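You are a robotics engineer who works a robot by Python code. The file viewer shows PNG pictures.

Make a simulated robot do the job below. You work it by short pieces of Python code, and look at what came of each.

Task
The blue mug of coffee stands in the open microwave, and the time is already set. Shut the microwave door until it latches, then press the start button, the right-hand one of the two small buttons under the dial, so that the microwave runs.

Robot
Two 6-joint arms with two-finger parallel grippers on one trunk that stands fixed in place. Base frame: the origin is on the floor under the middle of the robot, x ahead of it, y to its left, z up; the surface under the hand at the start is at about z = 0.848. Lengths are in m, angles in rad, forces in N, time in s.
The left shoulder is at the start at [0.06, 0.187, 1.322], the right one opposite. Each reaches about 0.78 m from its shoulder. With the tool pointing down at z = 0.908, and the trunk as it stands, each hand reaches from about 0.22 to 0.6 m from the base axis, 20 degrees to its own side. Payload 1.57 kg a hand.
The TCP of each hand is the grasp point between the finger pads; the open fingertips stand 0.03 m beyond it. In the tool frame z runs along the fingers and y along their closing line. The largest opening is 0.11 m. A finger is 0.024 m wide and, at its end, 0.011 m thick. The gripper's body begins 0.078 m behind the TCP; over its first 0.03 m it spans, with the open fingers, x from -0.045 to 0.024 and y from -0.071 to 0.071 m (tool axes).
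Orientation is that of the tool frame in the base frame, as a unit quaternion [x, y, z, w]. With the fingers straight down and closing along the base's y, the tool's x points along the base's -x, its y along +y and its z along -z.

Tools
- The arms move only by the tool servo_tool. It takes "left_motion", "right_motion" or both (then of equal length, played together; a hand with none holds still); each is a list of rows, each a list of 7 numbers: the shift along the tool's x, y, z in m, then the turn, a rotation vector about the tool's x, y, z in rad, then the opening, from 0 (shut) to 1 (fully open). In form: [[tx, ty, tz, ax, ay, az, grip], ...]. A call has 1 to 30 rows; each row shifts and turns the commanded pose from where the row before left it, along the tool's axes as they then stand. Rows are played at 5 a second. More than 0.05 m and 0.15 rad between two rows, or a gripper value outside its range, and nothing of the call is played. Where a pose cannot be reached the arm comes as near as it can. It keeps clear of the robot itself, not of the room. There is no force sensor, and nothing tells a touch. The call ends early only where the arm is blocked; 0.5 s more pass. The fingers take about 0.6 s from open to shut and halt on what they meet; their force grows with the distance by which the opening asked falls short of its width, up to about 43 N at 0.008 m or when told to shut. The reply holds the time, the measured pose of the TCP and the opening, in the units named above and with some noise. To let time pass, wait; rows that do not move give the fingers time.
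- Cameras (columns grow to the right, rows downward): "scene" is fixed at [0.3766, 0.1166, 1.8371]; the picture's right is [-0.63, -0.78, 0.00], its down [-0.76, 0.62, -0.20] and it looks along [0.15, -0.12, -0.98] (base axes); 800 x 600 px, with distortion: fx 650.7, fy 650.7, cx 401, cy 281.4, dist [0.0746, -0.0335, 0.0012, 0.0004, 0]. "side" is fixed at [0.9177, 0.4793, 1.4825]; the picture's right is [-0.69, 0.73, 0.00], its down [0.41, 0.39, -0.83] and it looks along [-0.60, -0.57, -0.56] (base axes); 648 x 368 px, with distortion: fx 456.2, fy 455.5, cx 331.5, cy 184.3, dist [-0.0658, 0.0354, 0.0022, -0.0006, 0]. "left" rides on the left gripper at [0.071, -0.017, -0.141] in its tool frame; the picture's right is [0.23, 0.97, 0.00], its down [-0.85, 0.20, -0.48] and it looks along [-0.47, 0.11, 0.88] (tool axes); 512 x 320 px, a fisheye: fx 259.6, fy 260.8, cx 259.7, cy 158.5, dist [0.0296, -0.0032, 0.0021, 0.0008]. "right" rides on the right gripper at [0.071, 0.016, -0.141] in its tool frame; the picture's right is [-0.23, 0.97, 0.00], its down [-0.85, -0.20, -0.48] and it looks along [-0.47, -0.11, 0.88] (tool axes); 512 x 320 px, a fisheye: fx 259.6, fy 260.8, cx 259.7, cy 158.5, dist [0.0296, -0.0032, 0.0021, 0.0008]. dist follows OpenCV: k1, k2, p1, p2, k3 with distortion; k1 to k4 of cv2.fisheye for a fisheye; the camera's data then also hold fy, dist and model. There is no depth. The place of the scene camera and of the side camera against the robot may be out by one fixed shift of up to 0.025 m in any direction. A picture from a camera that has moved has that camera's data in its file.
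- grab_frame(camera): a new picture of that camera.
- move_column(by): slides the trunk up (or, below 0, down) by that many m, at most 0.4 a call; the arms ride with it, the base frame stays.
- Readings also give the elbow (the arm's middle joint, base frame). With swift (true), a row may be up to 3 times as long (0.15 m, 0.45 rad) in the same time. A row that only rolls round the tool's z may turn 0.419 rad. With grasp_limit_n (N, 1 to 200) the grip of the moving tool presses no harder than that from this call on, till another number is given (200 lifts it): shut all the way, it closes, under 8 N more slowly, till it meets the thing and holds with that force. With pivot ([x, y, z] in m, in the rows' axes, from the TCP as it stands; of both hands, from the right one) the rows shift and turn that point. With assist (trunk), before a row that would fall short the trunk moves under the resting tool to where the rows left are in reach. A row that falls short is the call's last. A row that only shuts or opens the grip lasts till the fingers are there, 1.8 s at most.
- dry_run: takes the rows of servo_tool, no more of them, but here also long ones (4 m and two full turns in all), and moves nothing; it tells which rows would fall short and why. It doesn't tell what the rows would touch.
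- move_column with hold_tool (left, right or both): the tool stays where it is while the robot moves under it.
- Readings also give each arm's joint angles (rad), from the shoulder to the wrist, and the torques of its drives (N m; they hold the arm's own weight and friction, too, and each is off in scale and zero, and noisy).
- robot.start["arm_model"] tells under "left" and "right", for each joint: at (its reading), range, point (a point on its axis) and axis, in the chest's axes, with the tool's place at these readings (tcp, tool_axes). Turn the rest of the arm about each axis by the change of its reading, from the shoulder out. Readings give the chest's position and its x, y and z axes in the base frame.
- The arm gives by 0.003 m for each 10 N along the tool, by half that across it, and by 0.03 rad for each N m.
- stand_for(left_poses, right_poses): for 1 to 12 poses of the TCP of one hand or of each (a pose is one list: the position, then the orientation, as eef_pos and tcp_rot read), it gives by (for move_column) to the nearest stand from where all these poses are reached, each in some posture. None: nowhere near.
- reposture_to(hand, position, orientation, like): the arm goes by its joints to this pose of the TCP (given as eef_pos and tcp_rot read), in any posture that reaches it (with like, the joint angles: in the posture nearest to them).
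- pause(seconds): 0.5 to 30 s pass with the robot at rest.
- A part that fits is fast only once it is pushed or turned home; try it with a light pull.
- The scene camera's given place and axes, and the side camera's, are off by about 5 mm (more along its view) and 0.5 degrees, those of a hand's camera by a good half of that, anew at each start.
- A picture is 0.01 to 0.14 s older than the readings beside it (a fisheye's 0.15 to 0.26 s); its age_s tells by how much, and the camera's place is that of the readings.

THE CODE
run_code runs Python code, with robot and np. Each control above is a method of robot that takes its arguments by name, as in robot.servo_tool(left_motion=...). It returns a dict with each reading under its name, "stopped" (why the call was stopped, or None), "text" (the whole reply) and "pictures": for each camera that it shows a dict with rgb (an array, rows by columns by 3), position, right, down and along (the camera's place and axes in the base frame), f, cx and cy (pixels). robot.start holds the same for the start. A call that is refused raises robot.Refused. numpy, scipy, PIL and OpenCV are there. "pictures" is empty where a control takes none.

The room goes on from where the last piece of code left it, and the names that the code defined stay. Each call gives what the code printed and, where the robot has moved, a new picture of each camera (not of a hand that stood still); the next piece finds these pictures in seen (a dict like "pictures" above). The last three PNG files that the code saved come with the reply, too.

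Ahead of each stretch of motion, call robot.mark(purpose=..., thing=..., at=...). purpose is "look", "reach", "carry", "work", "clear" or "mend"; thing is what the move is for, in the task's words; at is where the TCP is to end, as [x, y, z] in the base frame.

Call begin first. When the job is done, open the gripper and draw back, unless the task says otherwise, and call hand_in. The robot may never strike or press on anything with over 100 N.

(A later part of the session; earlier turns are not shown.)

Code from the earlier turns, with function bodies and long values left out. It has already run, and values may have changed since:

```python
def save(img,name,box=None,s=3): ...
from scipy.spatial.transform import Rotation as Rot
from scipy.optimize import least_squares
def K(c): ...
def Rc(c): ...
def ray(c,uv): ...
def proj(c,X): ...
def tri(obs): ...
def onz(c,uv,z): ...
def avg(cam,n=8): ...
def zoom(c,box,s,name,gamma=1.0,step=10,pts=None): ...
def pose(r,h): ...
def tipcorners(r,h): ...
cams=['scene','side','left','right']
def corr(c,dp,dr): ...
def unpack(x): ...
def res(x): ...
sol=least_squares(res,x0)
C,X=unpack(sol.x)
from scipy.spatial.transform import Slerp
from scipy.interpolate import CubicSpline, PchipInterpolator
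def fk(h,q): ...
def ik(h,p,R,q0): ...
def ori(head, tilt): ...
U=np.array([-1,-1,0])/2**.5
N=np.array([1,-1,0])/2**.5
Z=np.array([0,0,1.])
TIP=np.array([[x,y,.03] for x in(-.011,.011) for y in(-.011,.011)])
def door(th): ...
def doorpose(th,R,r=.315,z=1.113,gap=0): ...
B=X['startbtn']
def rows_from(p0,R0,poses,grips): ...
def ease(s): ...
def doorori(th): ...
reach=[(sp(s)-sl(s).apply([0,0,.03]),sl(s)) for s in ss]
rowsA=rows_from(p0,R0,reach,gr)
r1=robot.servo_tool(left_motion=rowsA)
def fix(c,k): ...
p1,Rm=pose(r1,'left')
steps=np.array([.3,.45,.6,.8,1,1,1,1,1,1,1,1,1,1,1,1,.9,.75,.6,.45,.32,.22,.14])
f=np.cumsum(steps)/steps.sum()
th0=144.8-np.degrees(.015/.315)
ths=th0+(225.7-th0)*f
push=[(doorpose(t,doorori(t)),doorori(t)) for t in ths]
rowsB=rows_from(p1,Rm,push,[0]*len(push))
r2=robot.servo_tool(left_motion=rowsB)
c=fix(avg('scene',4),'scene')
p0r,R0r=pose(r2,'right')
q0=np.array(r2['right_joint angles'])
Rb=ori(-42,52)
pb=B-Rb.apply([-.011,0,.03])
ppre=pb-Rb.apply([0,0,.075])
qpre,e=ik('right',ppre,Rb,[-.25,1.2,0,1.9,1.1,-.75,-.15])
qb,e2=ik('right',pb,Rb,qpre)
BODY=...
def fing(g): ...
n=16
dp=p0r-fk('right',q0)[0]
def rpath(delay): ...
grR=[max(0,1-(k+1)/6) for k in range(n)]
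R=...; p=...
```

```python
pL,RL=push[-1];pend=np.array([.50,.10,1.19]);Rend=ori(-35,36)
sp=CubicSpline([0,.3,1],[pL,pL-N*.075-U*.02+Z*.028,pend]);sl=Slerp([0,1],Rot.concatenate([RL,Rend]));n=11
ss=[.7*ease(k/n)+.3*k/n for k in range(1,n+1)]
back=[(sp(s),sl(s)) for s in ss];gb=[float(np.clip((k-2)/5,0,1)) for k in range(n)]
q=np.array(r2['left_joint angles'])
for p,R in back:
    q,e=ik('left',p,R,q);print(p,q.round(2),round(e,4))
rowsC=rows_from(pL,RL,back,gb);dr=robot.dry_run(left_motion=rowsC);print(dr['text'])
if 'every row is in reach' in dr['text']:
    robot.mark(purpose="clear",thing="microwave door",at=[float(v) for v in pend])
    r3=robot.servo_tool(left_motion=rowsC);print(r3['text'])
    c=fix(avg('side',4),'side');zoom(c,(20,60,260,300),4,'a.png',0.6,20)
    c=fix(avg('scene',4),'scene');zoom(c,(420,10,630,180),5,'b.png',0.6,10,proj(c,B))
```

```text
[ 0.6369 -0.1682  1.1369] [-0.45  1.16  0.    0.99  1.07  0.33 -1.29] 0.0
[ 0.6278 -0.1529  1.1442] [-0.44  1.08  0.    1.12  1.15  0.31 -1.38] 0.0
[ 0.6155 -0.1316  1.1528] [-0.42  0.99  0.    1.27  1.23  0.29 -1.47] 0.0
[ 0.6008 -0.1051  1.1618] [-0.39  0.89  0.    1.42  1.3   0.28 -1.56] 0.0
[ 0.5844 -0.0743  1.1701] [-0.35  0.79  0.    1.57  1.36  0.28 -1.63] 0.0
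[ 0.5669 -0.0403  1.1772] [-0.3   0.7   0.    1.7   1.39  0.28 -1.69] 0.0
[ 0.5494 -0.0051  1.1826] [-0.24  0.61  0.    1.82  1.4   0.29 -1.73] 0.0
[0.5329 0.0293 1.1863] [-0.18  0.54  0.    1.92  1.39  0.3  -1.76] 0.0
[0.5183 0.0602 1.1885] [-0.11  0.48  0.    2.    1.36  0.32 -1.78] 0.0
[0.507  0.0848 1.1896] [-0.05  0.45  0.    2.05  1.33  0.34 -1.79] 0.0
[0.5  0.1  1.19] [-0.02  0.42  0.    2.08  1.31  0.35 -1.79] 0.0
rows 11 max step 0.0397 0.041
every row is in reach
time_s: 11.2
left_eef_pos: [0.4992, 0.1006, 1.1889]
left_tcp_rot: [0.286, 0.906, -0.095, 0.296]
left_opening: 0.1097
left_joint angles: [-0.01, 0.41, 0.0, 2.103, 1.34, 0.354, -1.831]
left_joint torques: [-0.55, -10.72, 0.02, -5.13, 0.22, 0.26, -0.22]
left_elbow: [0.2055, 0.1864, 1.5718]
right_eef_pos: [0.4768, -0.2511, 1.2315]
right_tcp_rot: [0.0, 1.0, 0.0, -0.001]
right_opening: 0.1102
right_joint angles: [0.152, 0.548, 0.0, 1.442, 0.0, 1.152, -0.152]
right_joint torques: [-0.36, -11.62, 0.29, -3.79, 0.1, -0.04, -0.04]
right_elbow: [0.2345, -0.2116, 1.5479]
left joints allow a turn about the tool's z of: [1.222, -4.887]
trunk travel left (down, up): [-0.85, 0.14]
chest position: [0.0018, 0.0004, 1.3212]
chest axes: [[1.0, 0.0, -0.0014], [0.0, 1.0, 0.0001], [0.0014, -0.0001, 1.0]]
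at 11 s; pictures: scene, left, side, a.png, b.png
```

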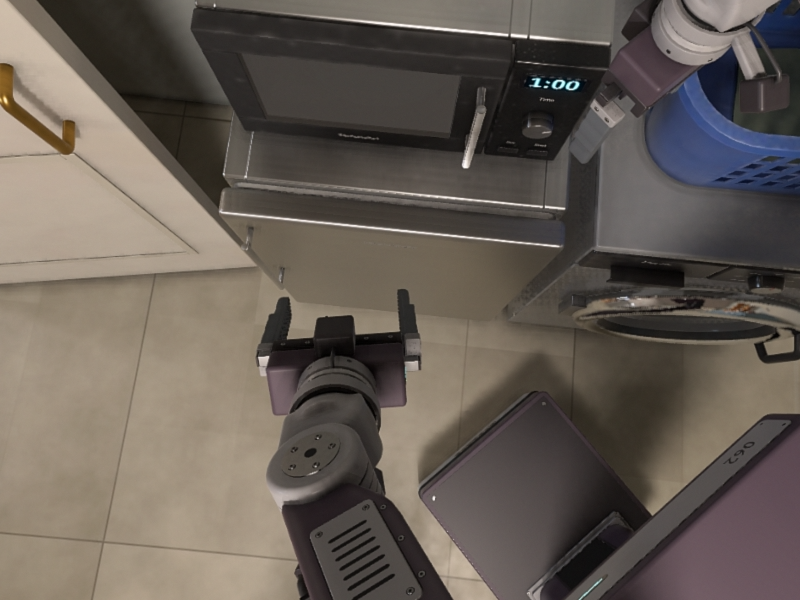

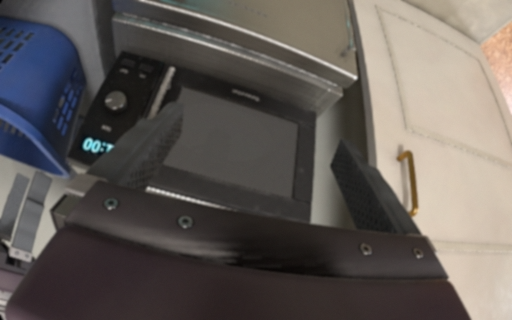

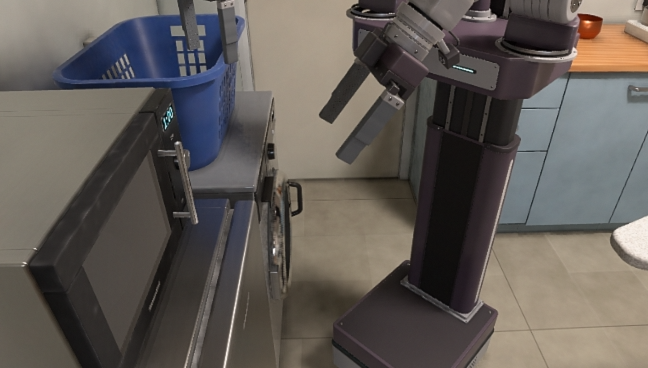

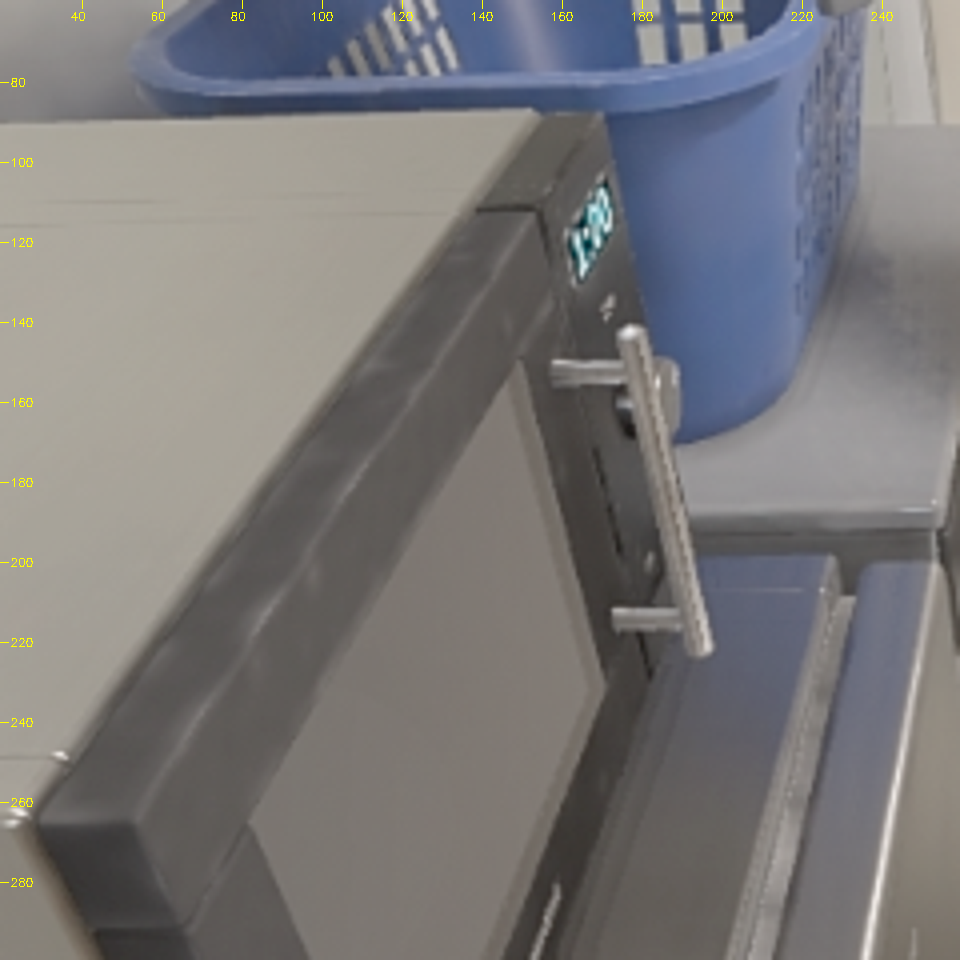

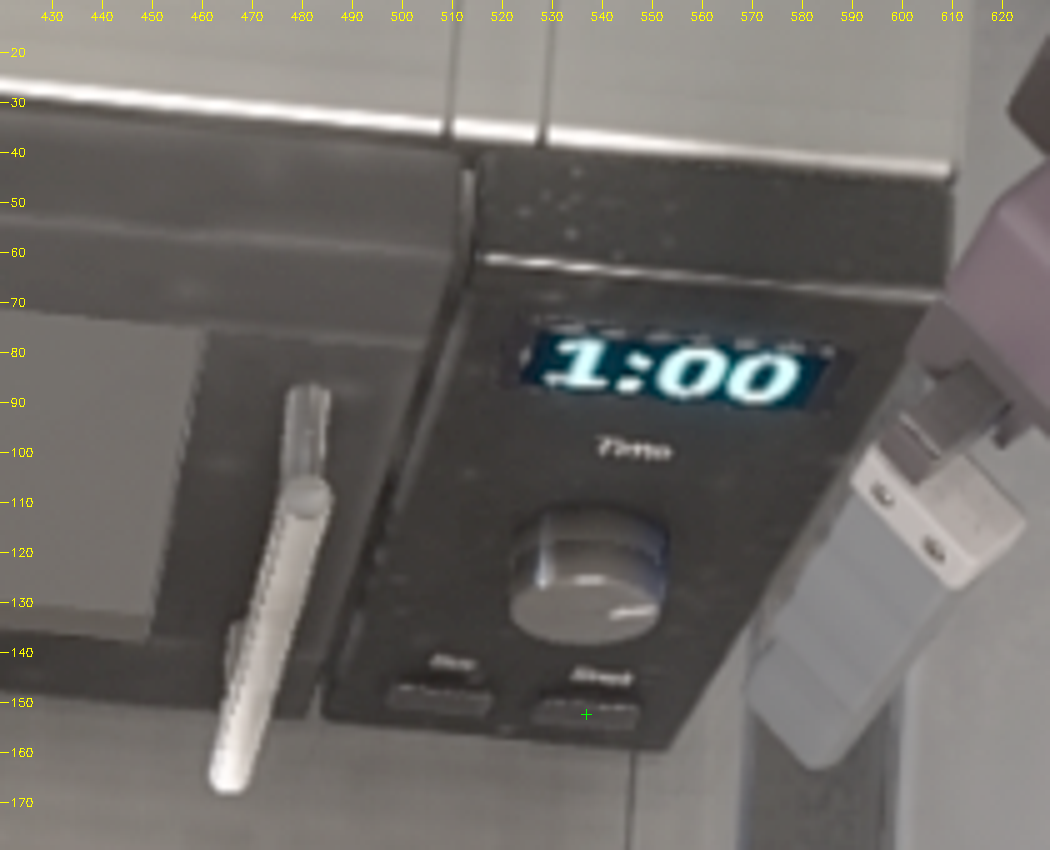

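```python
p0r,R0r=pose(r3,'right');q0=np.array(r3['right_joint angles'])
Rb=ori(-41,47);pb=B-Rb.apply([-.011,0,.03]);ppre=pb-Rb.apply([0,0,.07])
qpre,e=ik('right',ppre,Rb,[-.25,1.2,0,1.9,1.1,-.75,-.15]);qb,e2=ik('right',pb,Rb,qpre);print(ppre,qpre,e,qb,e2)
n=15;dp=p0r-fk('right',q0)[0]
mid=(p0r+ppre)/2-N*.012-U*.02
sp=CubicSpline([0,.5,1],[p0r,mid,ppre])
path=[];qs=[];q=q0.copy()
for k in range(1,n+1):
    s=.6*ease(k/n)+.4*k/n;qq=q0+(qpre-q0)*s;tgt=sp(s)-dp*(1-s)
    def f(x):
        z=qq.copy();z[[0,1,3]]=x;return fk('right',z)[0]-tgt
    qq[[0,1,3]]=least_squares(f,q[[0,1,3]]).x;q=qq.copy()
    path.append((sp(s),fk('right',q)[1]));qs.append(q)
grR=[max(0,1-(k+1)/6) for k in range(n)]
for (p,R),q,g in zip(path,qs,grR):
    F=p+R.apply(fing(g));Bd=p+R.apply(BODY)
    print(p,'fing n',(F@N).max().round(3),'z',F[:,2].min().round(3),'body n',(Bd@N).max().round(3),'u',(Bd@U).min().round(3),(Bd@U).max().round(3),'zmin',Bd[:,2].min().round(3),q.round(2))
rowsD=rows_from(p0r,R0r,path,grR)
print(robot.dry_run(right_motion=rowsD+rows_from(ppre,Rb,[(pb,Rb)],[0]))['text'])
cl=avg('left',6);zoom(cl,(90,40,190,130),10,'a.png',0.55,5,proj(cl,[B,X['stopbtn'],X['startlabel'],X['panelBR'],X['panelBL']]))
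```

```text
[ 0.4985 -0.237   0.9645] [-0.2161  1.2464  0.      1.9046  0.9248 -0.8259  0.0102] 1.5466158490327947e-11 [-0.0969  1.4305  0.      1.6127  0.8861 -0.7552 -0.1042] 5.892261826703669e-09
[ 0.4783 -0.2476  1.2223] fing n 0.561 z 1.191 body n 0.595 u -0.243 -0.09 zmin 1.298 [ 0.16  0.54  0.    1.49  0.03  1.08 -0.15]
[ 0.4803 -0.2431  1.2095] fing n 0.552 z 1.176 body n 0.591 u -0.244 -0.088 zmin 1.282 [ 0.17  0.54  0.    1.56  0.08  0.99 -0.14]
[ 0.4826 -0.238   1.1935] fing n 0.543 z 1.159 body n 0.587 u -0.245 -0.085 zmin 1.261 [ 0.18  0.53  0.    1.64  0.13  0.87 -0.13]
[ 0.4852 -0.233   1.1749] fing n 0.536 z 1.14 body n 0.581 u -0.246 -0.082 zmin 1.238 [ 0.18  0.54  0.    1.73  0.2   0.73 -0.12]
[ 0.4877 -0.2284  1.1544] fing n 0.529 z 1.12 body n 0.574 u -0.246 -0.081 zmin 1.214 [ 0.18  0.55  0.    1.82  0.27  0.58 -0.11]
[ 0.4901 -0.2248  1.1324] fing n 0.525 z 1.099 body n 0.565 u -0.247 -0.081 zmin 1.188 [ 0.16  0.58  0.    1.9   0.34  0.42 -0.09]
[ 0.4923 -0.2222  1.1095] fing n 0.526 z 1.076 body n 0.556 u -0.248 -0.083 zmin 1.162 [ 0.14  0.62  0.    1.96  0.42  0.25 -0.08]
[ 0.4942 -0.221   1.0864] fing n 0.528 z 1.053 body n 0.546 u -0.249 -0.087 zmin 1.137 [ 0.1   0.68  0.    2.01  0.5   0.08 -0.06]
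[ 0.4957 -0.2211  1.0636] fing n 0.531 z 1.03 body n 0.537 u -0.25 -0.091 zmin 1.113 [ 0.05  0.75  0.    2.05  0.58 -0.09 -0.05]
[ 0.4968 -0.2225  1.0416] fing n 0.534 z 1.008 body n 0.529 u -0.252 -0.096 zmin 1.09 [-0.01  0.83  0.    2.06  0.66 -0.25 -0.04]
[ 0.4976 -0.2249  1.021 ] fing n 0.538 z 0.988 body n 0.522 u -0.253 -0.1 zmin 1.068 [-0.06  0.92  0.    2.05  0.73 -0.41 -0.02]
[ 0.4981 -0.228   1.0025] fing n 0.542 z 0.97 body n 0.515 u -0.254 -0.103 zmin 1.047 [-0.11  1.01  0.    2.02  0.79 -0.54 -0.01]
[ 0.4984 -0.2314  0.9865] fing n 0.545 z 0.955 body n 0.508 u -0.254 -0.105 zmin 1.022 [-0.16  1.1   0.    1.98  0.85 -0.66 -0.  ]
[ 0.4985 -0.2345  0.9736] fing n 0.549 z 0.944 body n 0.503 u -0.254 -0.106 zmin 0.998 [-0.19  1.18  0.    1.94  0.89 -0.76  0.  ]
[ 0.4985 -0.237   0.9645] fing n 0.551 z 0.935 body n 0.499 u -0.254 -0.106 zmin 0.98 [-0.22  1.25  0.    1.9   0.92 -0.83  0.01]
rows 15 max step 0.0232 0.101
rows 1 max step 0.07 0.0
every row is in reach
at 11 s; pictures: scene, side, a.png
```

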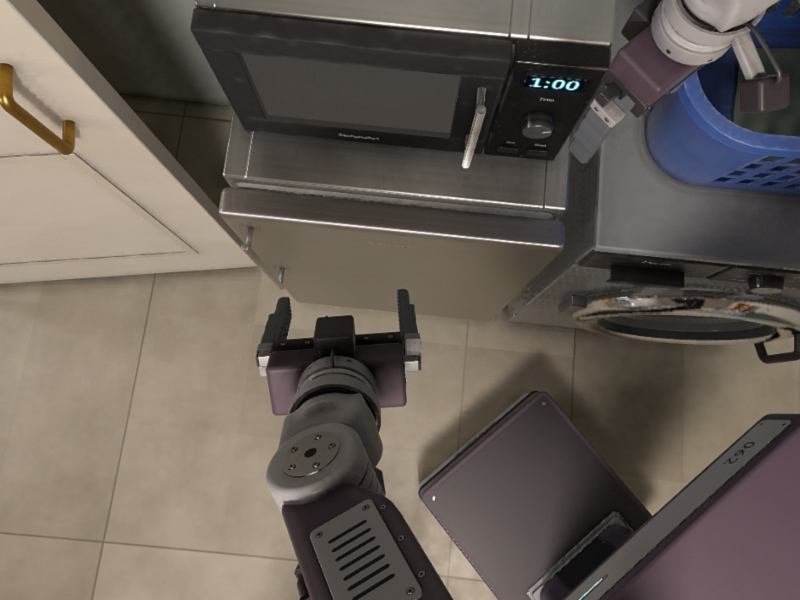

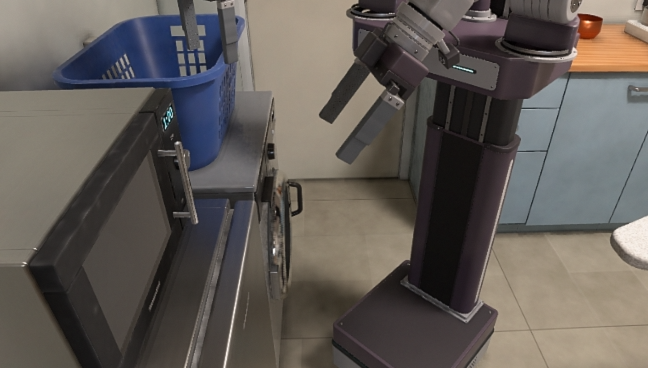

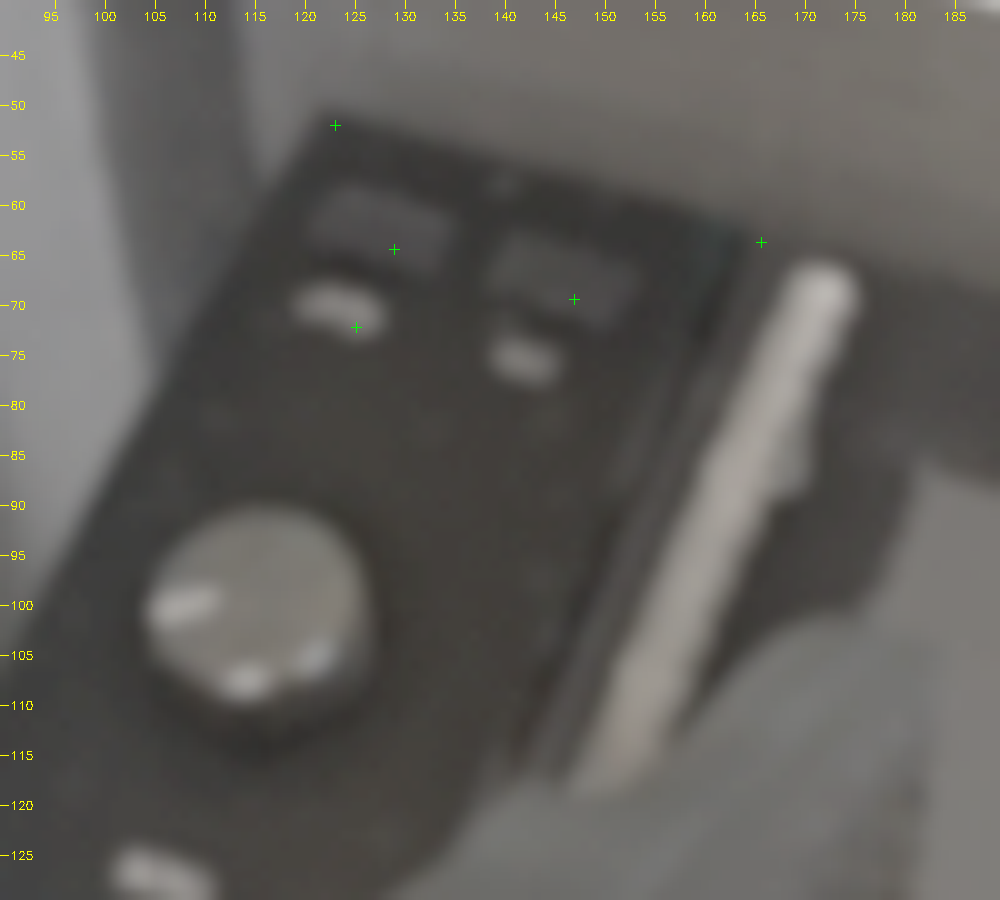

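```python
robot.mark(purpose="reach",thing="start button",at=[float(v) for v in ppre])
r4=robot.servo_tool(right_motion=rowsD);print(r4['text']);print(ppre,Rb.as_quat())
p,R=pose(r4,'right');T=p+R.apply(TIP)
cr=avg('right',6);zoom(cr,(180,40,360,200),6,'a.png',0.55,10,proj(cr,np.vstack([T,B,X['stopbtn'],X['panelBR'],X['panelBL']])))
c=fix(avg('side',4),'side');zoom(c,(150,110,280,240),7,'b.png',0.6,10,proj(c,np.vstack([T,B])))
c=fix(avg('scene',4),'scene');zoom(c,(470,100,630,240),6,'c.png',0.6,10,proj(c,np.vstack([T,B])))
```

```text
time_s: 14.7
left_eef_pos: [0.4993, 0.1008, 1.1888]
left_tcp_rot: [0.287, 0.906, -0.095, 0.296]
left_opening: 0.1097
left_joint angles: [-0.012, 0.41, 0.0, 2.103, 1.335, 0.353, -1.824]
left_joint torques: [-0.02, -10.43, -0.09, -4.78, 0.2, 0.3, -0.24]
left_elbow: [0.2055, 0.1864, 1.5718]
right_eef_pos: [0.4991, -0.2369, 0.9667]
right_tcp_rot: [0.32, 0.86, -0.137, 0.374]
right_opening: 0.0
right_joint angles: [-0.215, 1.234, 0.0, 1.923, 0.909, -0.831, 0.024]
right_joint torques: [-0.49, -12.65, 0.11, -0.55, 0.11, -0.9, -0.04]
right_elbow: [0.3351, -0.1301, 1.3877]
right joints allow a turn about the tool's z of: [2.967, -2.967]
trunk travel left (down, up): [-0.85, 0.14]
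chest position: [0.002, 0.0007, 1.3212]
chest axes: [[1.0, 0.0, -0.0016], [0.0, 1.0, -0.0001], [0.0016, 0.0001, 1.0]]
[ 0.4985 -0.237   0.9645] [ 0.3212  0.859  -0.1396  0.3735]
at 15 s; pictures: scene, right, side, a.png, b.png, c.png
```

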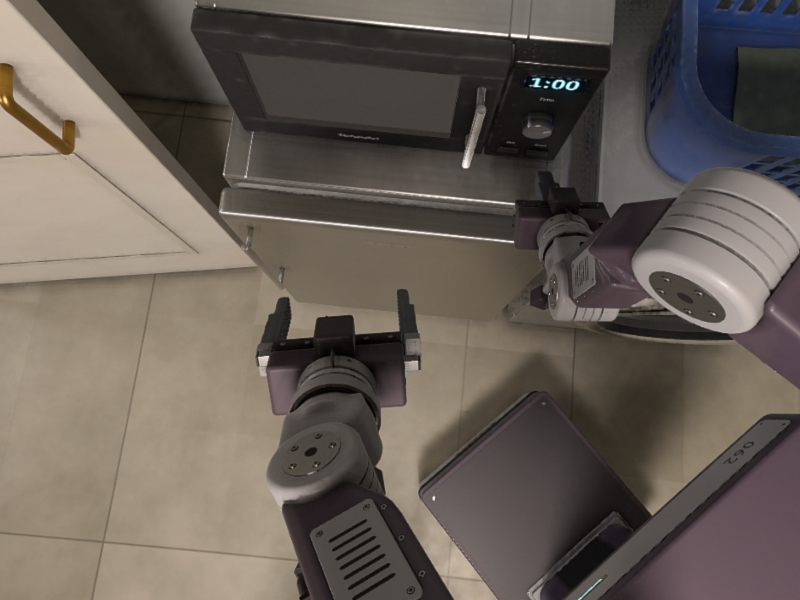

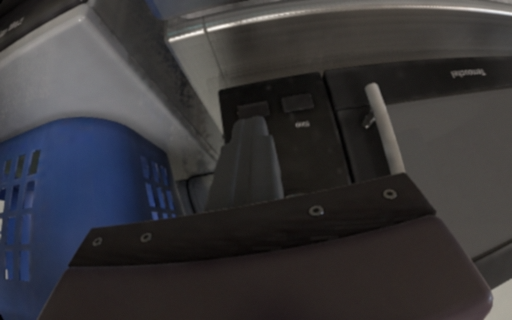

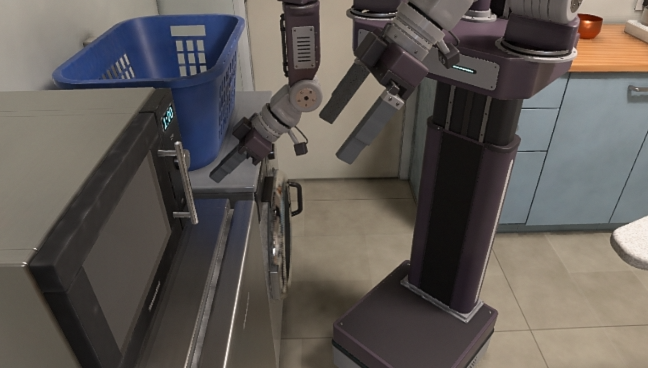

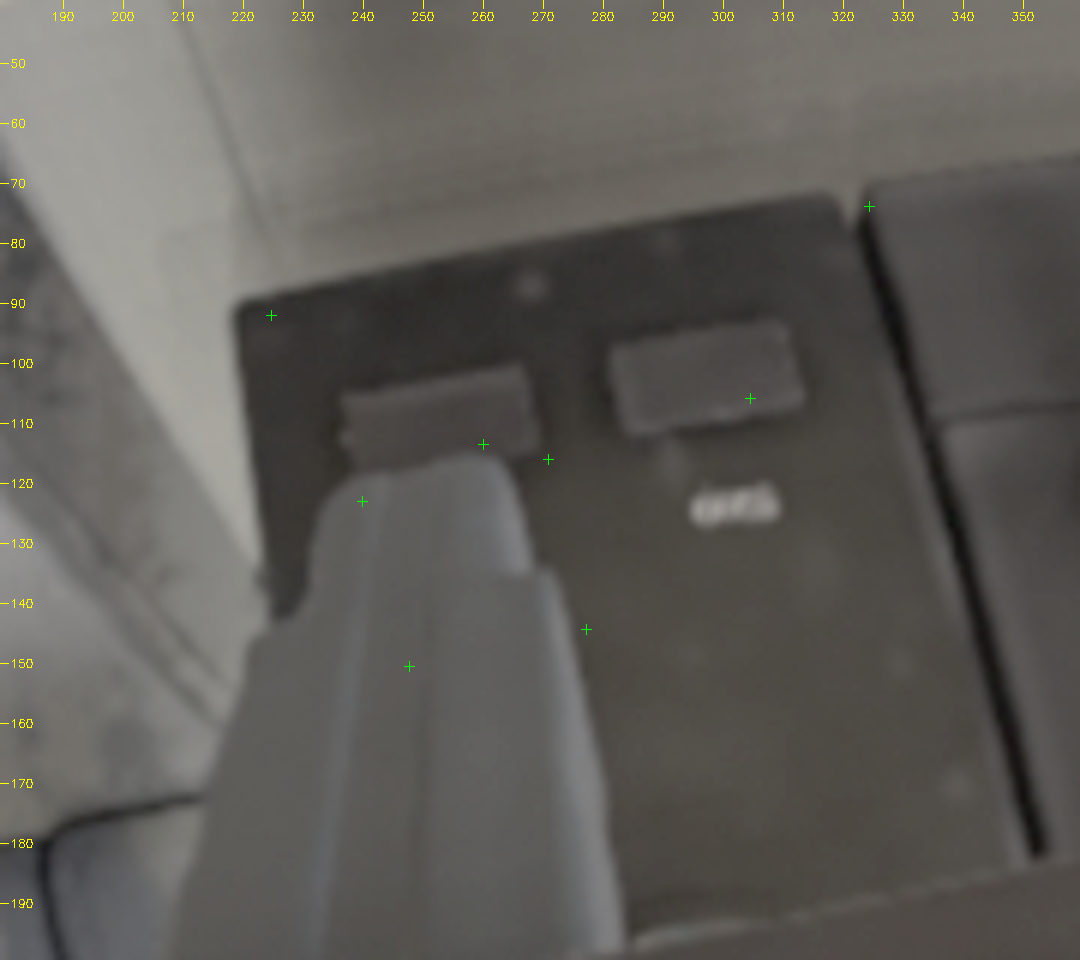

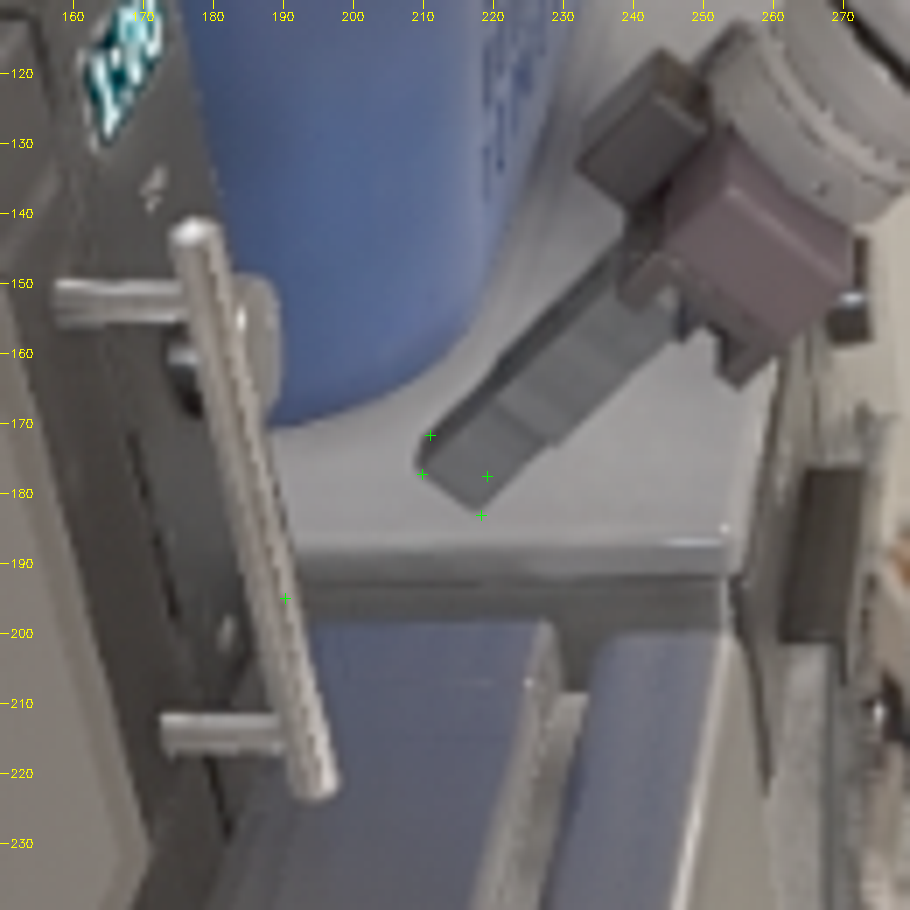

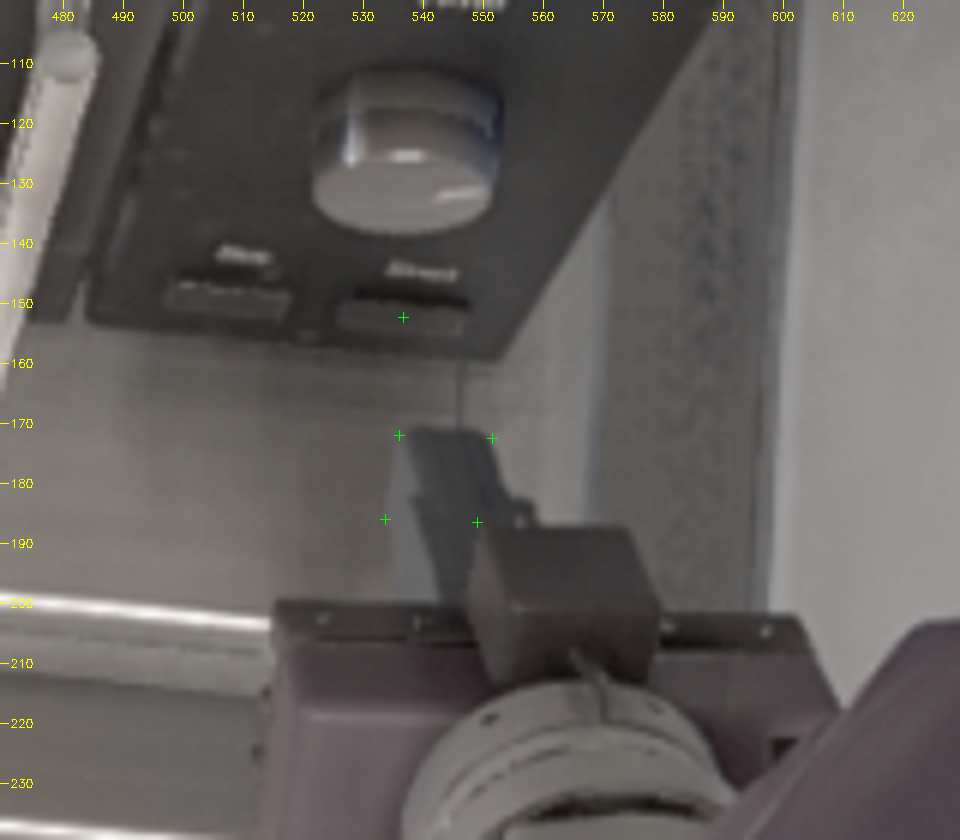

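```python
p4,R4=pose(r4,'right')
tg=pb-Z*.001
tg=tg+N*(0.6005-((tg+Rb.apply(TIP))@N).max())
pts=[p4+(tg-N*.02-p4)*a+Z*b for a,b in[(.15,-.001),(.4,-.004),(.67,-.005),(.88,-.003)]]+[tg-N*.016,tg-N*.009,tg-N*.003,tg+N*.002,tg+N*.0065]
press=[(p,Rb) for p in pts]
for p,_ in press: T=p+Rb.apply(TIP);print(p,(T@N).max().round(4),T[:,2].min().round(4),T[:,2].max().round(4))
rowsE=rows_from(p4,R4,press,[0]*len(press))
robot.mark(purpose="work",thing="start button",at=[float(v) for v in pts[-1]])
r5=robot.servo_tool(right_motion=rowsE);print(r5['text'])
p,R=pose(r5,'right');T=p+R.apply(TIP);print(T@N,T@U,T[:,2])
c=fix(avg('scene',3),'scene');zoom(c,(440,50,630,220),5,'a.png',0.6,10)
```

```text
[ 0.5026 -0.2398  0.9581] 0.5551 0.9295 0.9456
[ 0.5084 -0.2445  0.9423] 0.5625 0.9138 0.9299
[ 0.5147 -0.2497  0.9275] 0.5706 0.899 0.9151
[ 0.5196 -0.2537  0.9188] 0.5769 0.8903 0.9064
[ 0.5252 -0.2588  0.9157] 0.5845 0.8872 0.9033
[ 0.5302 -0.2637  0.9157] 0.5915 0.8872 0.9033
[ 0.5344 -0.268   0.9157] 0.5975 0.8872 0.9033
[ 0.538  -0.2715  0.9157] 0.6025 0.8872 0.9033
[ 0.5411 -0.2747  0.9157] 0.607 0.8872 0.9033
rows 9 max step 0.0174 0.006
time_s: 16.9
left_eef_pos: [0.4964, 0.1021, 1.19]
left_tcp_rot: [0.286, 0.906, -0.095, 0.297]
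left_opening: 0.1097
left_joint angles: [-0.012, 0.412, 0.0, 2.1, 1.332, 0.353, -1.82]
left_joint torques: [-0.03, -10.1, -0.21, -5.23, 0.14, 0.37, -0.18]
left_elbow: [0.2036, 0.185, 1.5697]
right_eef_pos: [0.5383, -0.2714, 0.9139]
right_tcp_rot: [0.322, 0.861, -0.141, 0.369]
right_opening: 0.0
right_joint angles: [-0.089, 1.433, 0.0, 1.602, 0.897, -0.742, -0.122]
right_joint torques: [2.74, -15.82, 0.26, -4.01, 0.05, -2.64, -0.06]
right_elbow: [0.3474, -0.1624, 1.327]
right joints allow a turn about the tool's z of: [3.142, -2.793]
trunk travel left (down, up): [-0.85, 0.14]
chest position: [-0.0012, 0.0011, 1.3211]
chest axes: [[1.0, 0.0003, 0.0002], [-0.0003, 1.0, -0.0017], [-0.0002, 0.0017, 1.0]]
[0.6026 0.6011 0.5875 0.586 ] [-0.1797 -0.2016 -0.1786 -0.2005] [0.9013 0.9012 0.8853 0.8852]
at 17 s; pictures: scene, right, side, a.png
```

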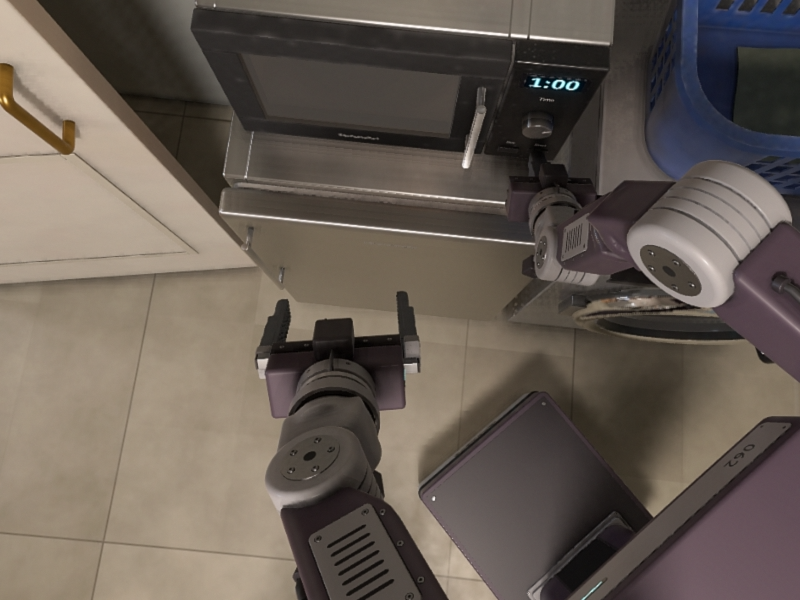

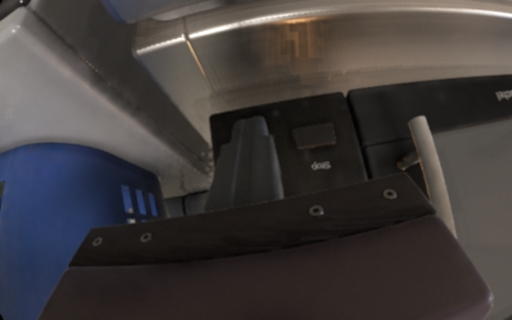

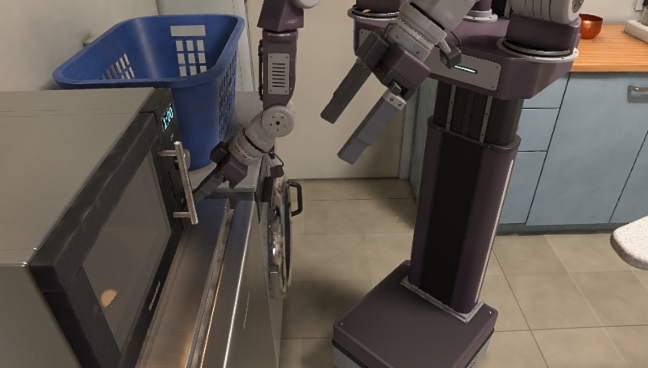

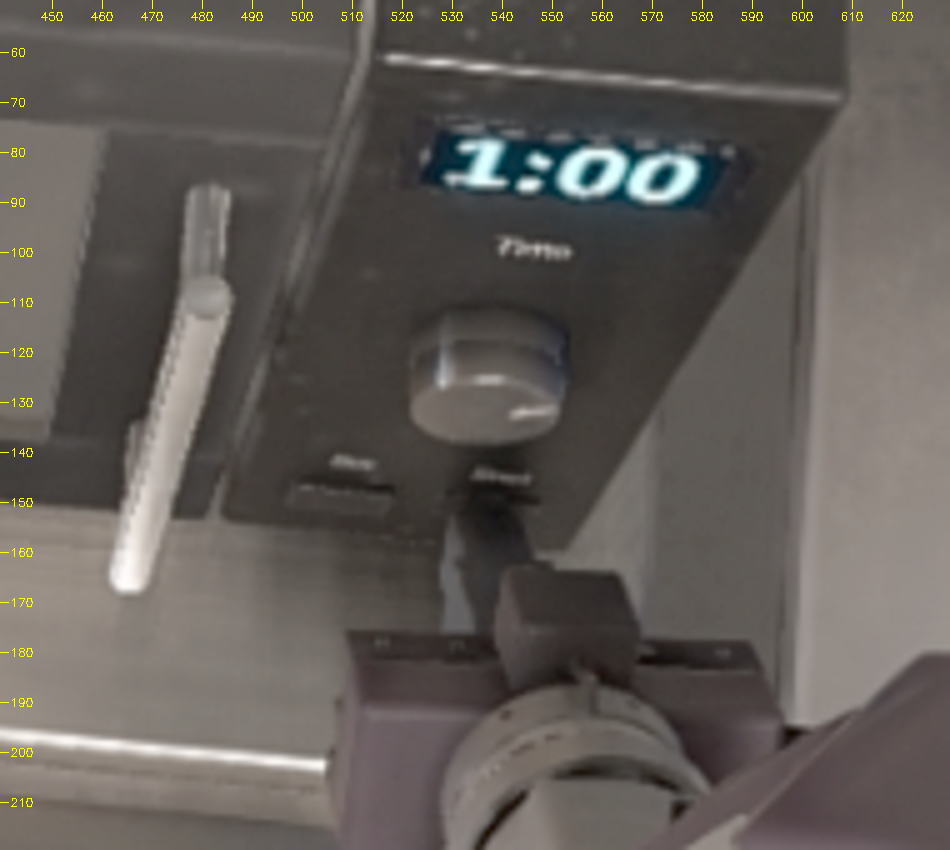

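```python
pR=pts[-1];pend=np.array([.455,-.20,1.01]);Rend=ori(-35,38)
sp=CubicSpline([0,.35,1],[pR,pR-N*.048+Z*.02,pend]);sl=Slerp([0,1],Rot.concatenate([Rb,Rend]));n=8
ss=[.6*ease(k/n)+.4*k/n for k in range(1,n+1)]
back=[(sp(s),sl(s)) for s in ss];gb=[float(np.clip((k-2)/4,0,1)) for k in range(n)]
q=np.array(r5['right_joint angles'])
for p,R in back:
    q,e=ik('right',p,R,q);print(p,q.round(2),round(e,4))
rowsF=rows_from(pR,Rb,back,gb);dr=robot.dry_run(right_motion=rowsF);print(dr['text'])
if 'every row is in reach' in dr['text']:
    robot.mark(purpose="clear",thing="start button",at=[float(v) for v in pend])
    r6=robot.servo_tool(right_motion=rowsF);print(r6['text'])
    c=fix(avg('scene',2),'scene');zoom(c,(180,0,630,220),3,'a.png',0.7,20)
```

```text
[ 0.5334 -0.2666  0.9189] [-0.1   1.41  0.    1.64  0.88 -0.75 -0.09] 0.0
[ 0.5218 -0.2548  0.9251] [-0.13  1.37  0.    1.71  0.87 -0.76 -0.06] 0.0
[ 0.5081 -0.2416  0.9349] [-0.16  1.32  0.    1.81  0.86 -0.76 -0.02] 0.0
[ 0.4939 -0.2288  0.9486] [-0.19  1.25  0.    1.9   0.85 -0.75  0.01] 0.0
[ 0.4805 -0.2177  0.9651] [-0.22  1.18  0.    2.    0.84 -0.74  0.04] 0.0
[ 0.4691 -0.2091  0.9828] [-0.24  1.1   0.    2.08  0.84 -0.72  0.04] 0.0
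[ 0.4604 -0.2033  0.9989] [-0.26  1.03  0.    2.15  0.84 -0.7   0.04] 0.0
[ 0.455 -0.2    1.01 ] [-0.26  0.98  0.    2.19  0.85 -0.68  0.03] 0.0
rows 8 max step 0.024 0.03
every row is in reach
time_s: 22.0
left_eef_pos: [0.4995, 0.1005, 1.1915]
left_tcp_rot: [0.286, 0.906, -0.095, 0.297]
left_opening: 0.1097
left_joint angles: [-0.012, 0.414, 0.0, 2.098, 1.332, 0.353, -1.82]
left_joint torques: [0.38, -11.04, -0.13, -4.72, 0.21, 0.26, -0.22]
left_elbow: [0.2036, 0.185, 1.5697]
right_eef_pos: [0.455, -0.1985, 1.0089]
right_tcp_rot: [0.287, 0.901, -0.101, 0.31]
right_opening: 0.1101
right_joint angles: [-0.269, 0.981, 0.0, 2.189, 0.859, -0.682, 0.033]
right_joint torques: [-0.31, -10.68, 0.35, -1.08, 0.23, -0.76, -0.09]
right_elbow: [0.3067, -0.1196, 1.455]
right joints allow a turn about the tool's z of: [2.967, -2.967]
trunk travel left (down, up): [-0.85, 0.14]
chest position: [0.0014, -0.0009, 1.322]
chest axes: [[1.0, 0.0, -0.0012], [0.0, 1.0, -0.0002], [0.0012, 0.0002, 1.0]]
at 22 s; pictures: scene, right, side, a.png
```

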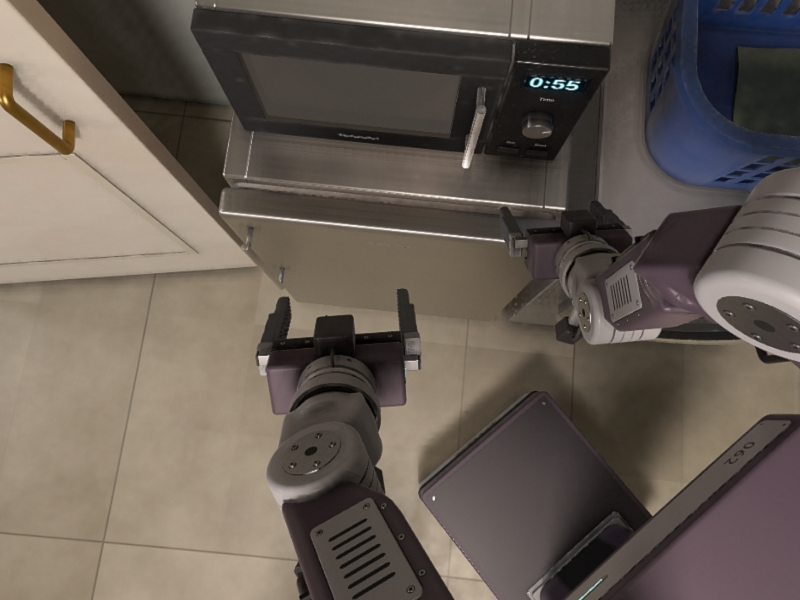

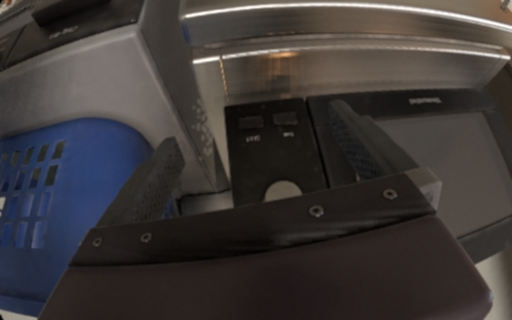

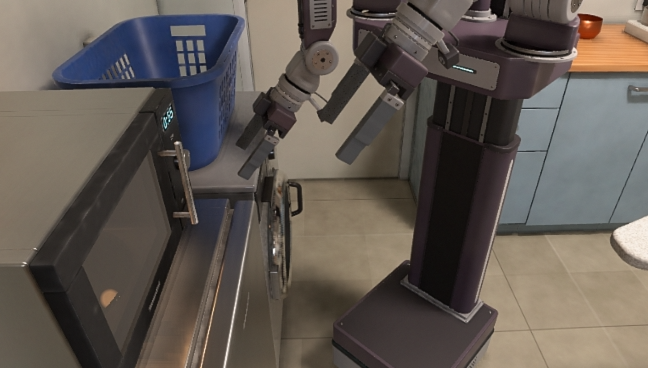

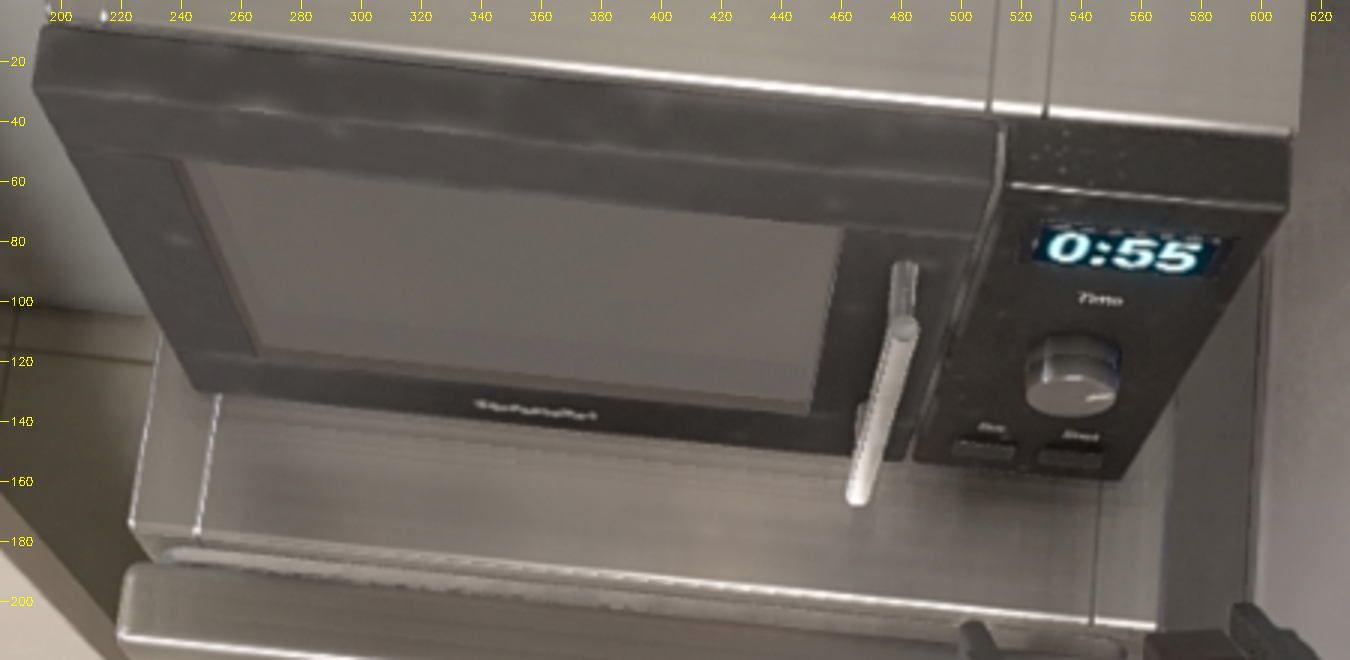

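Request:
hand_in()

```text
Handed in.
```

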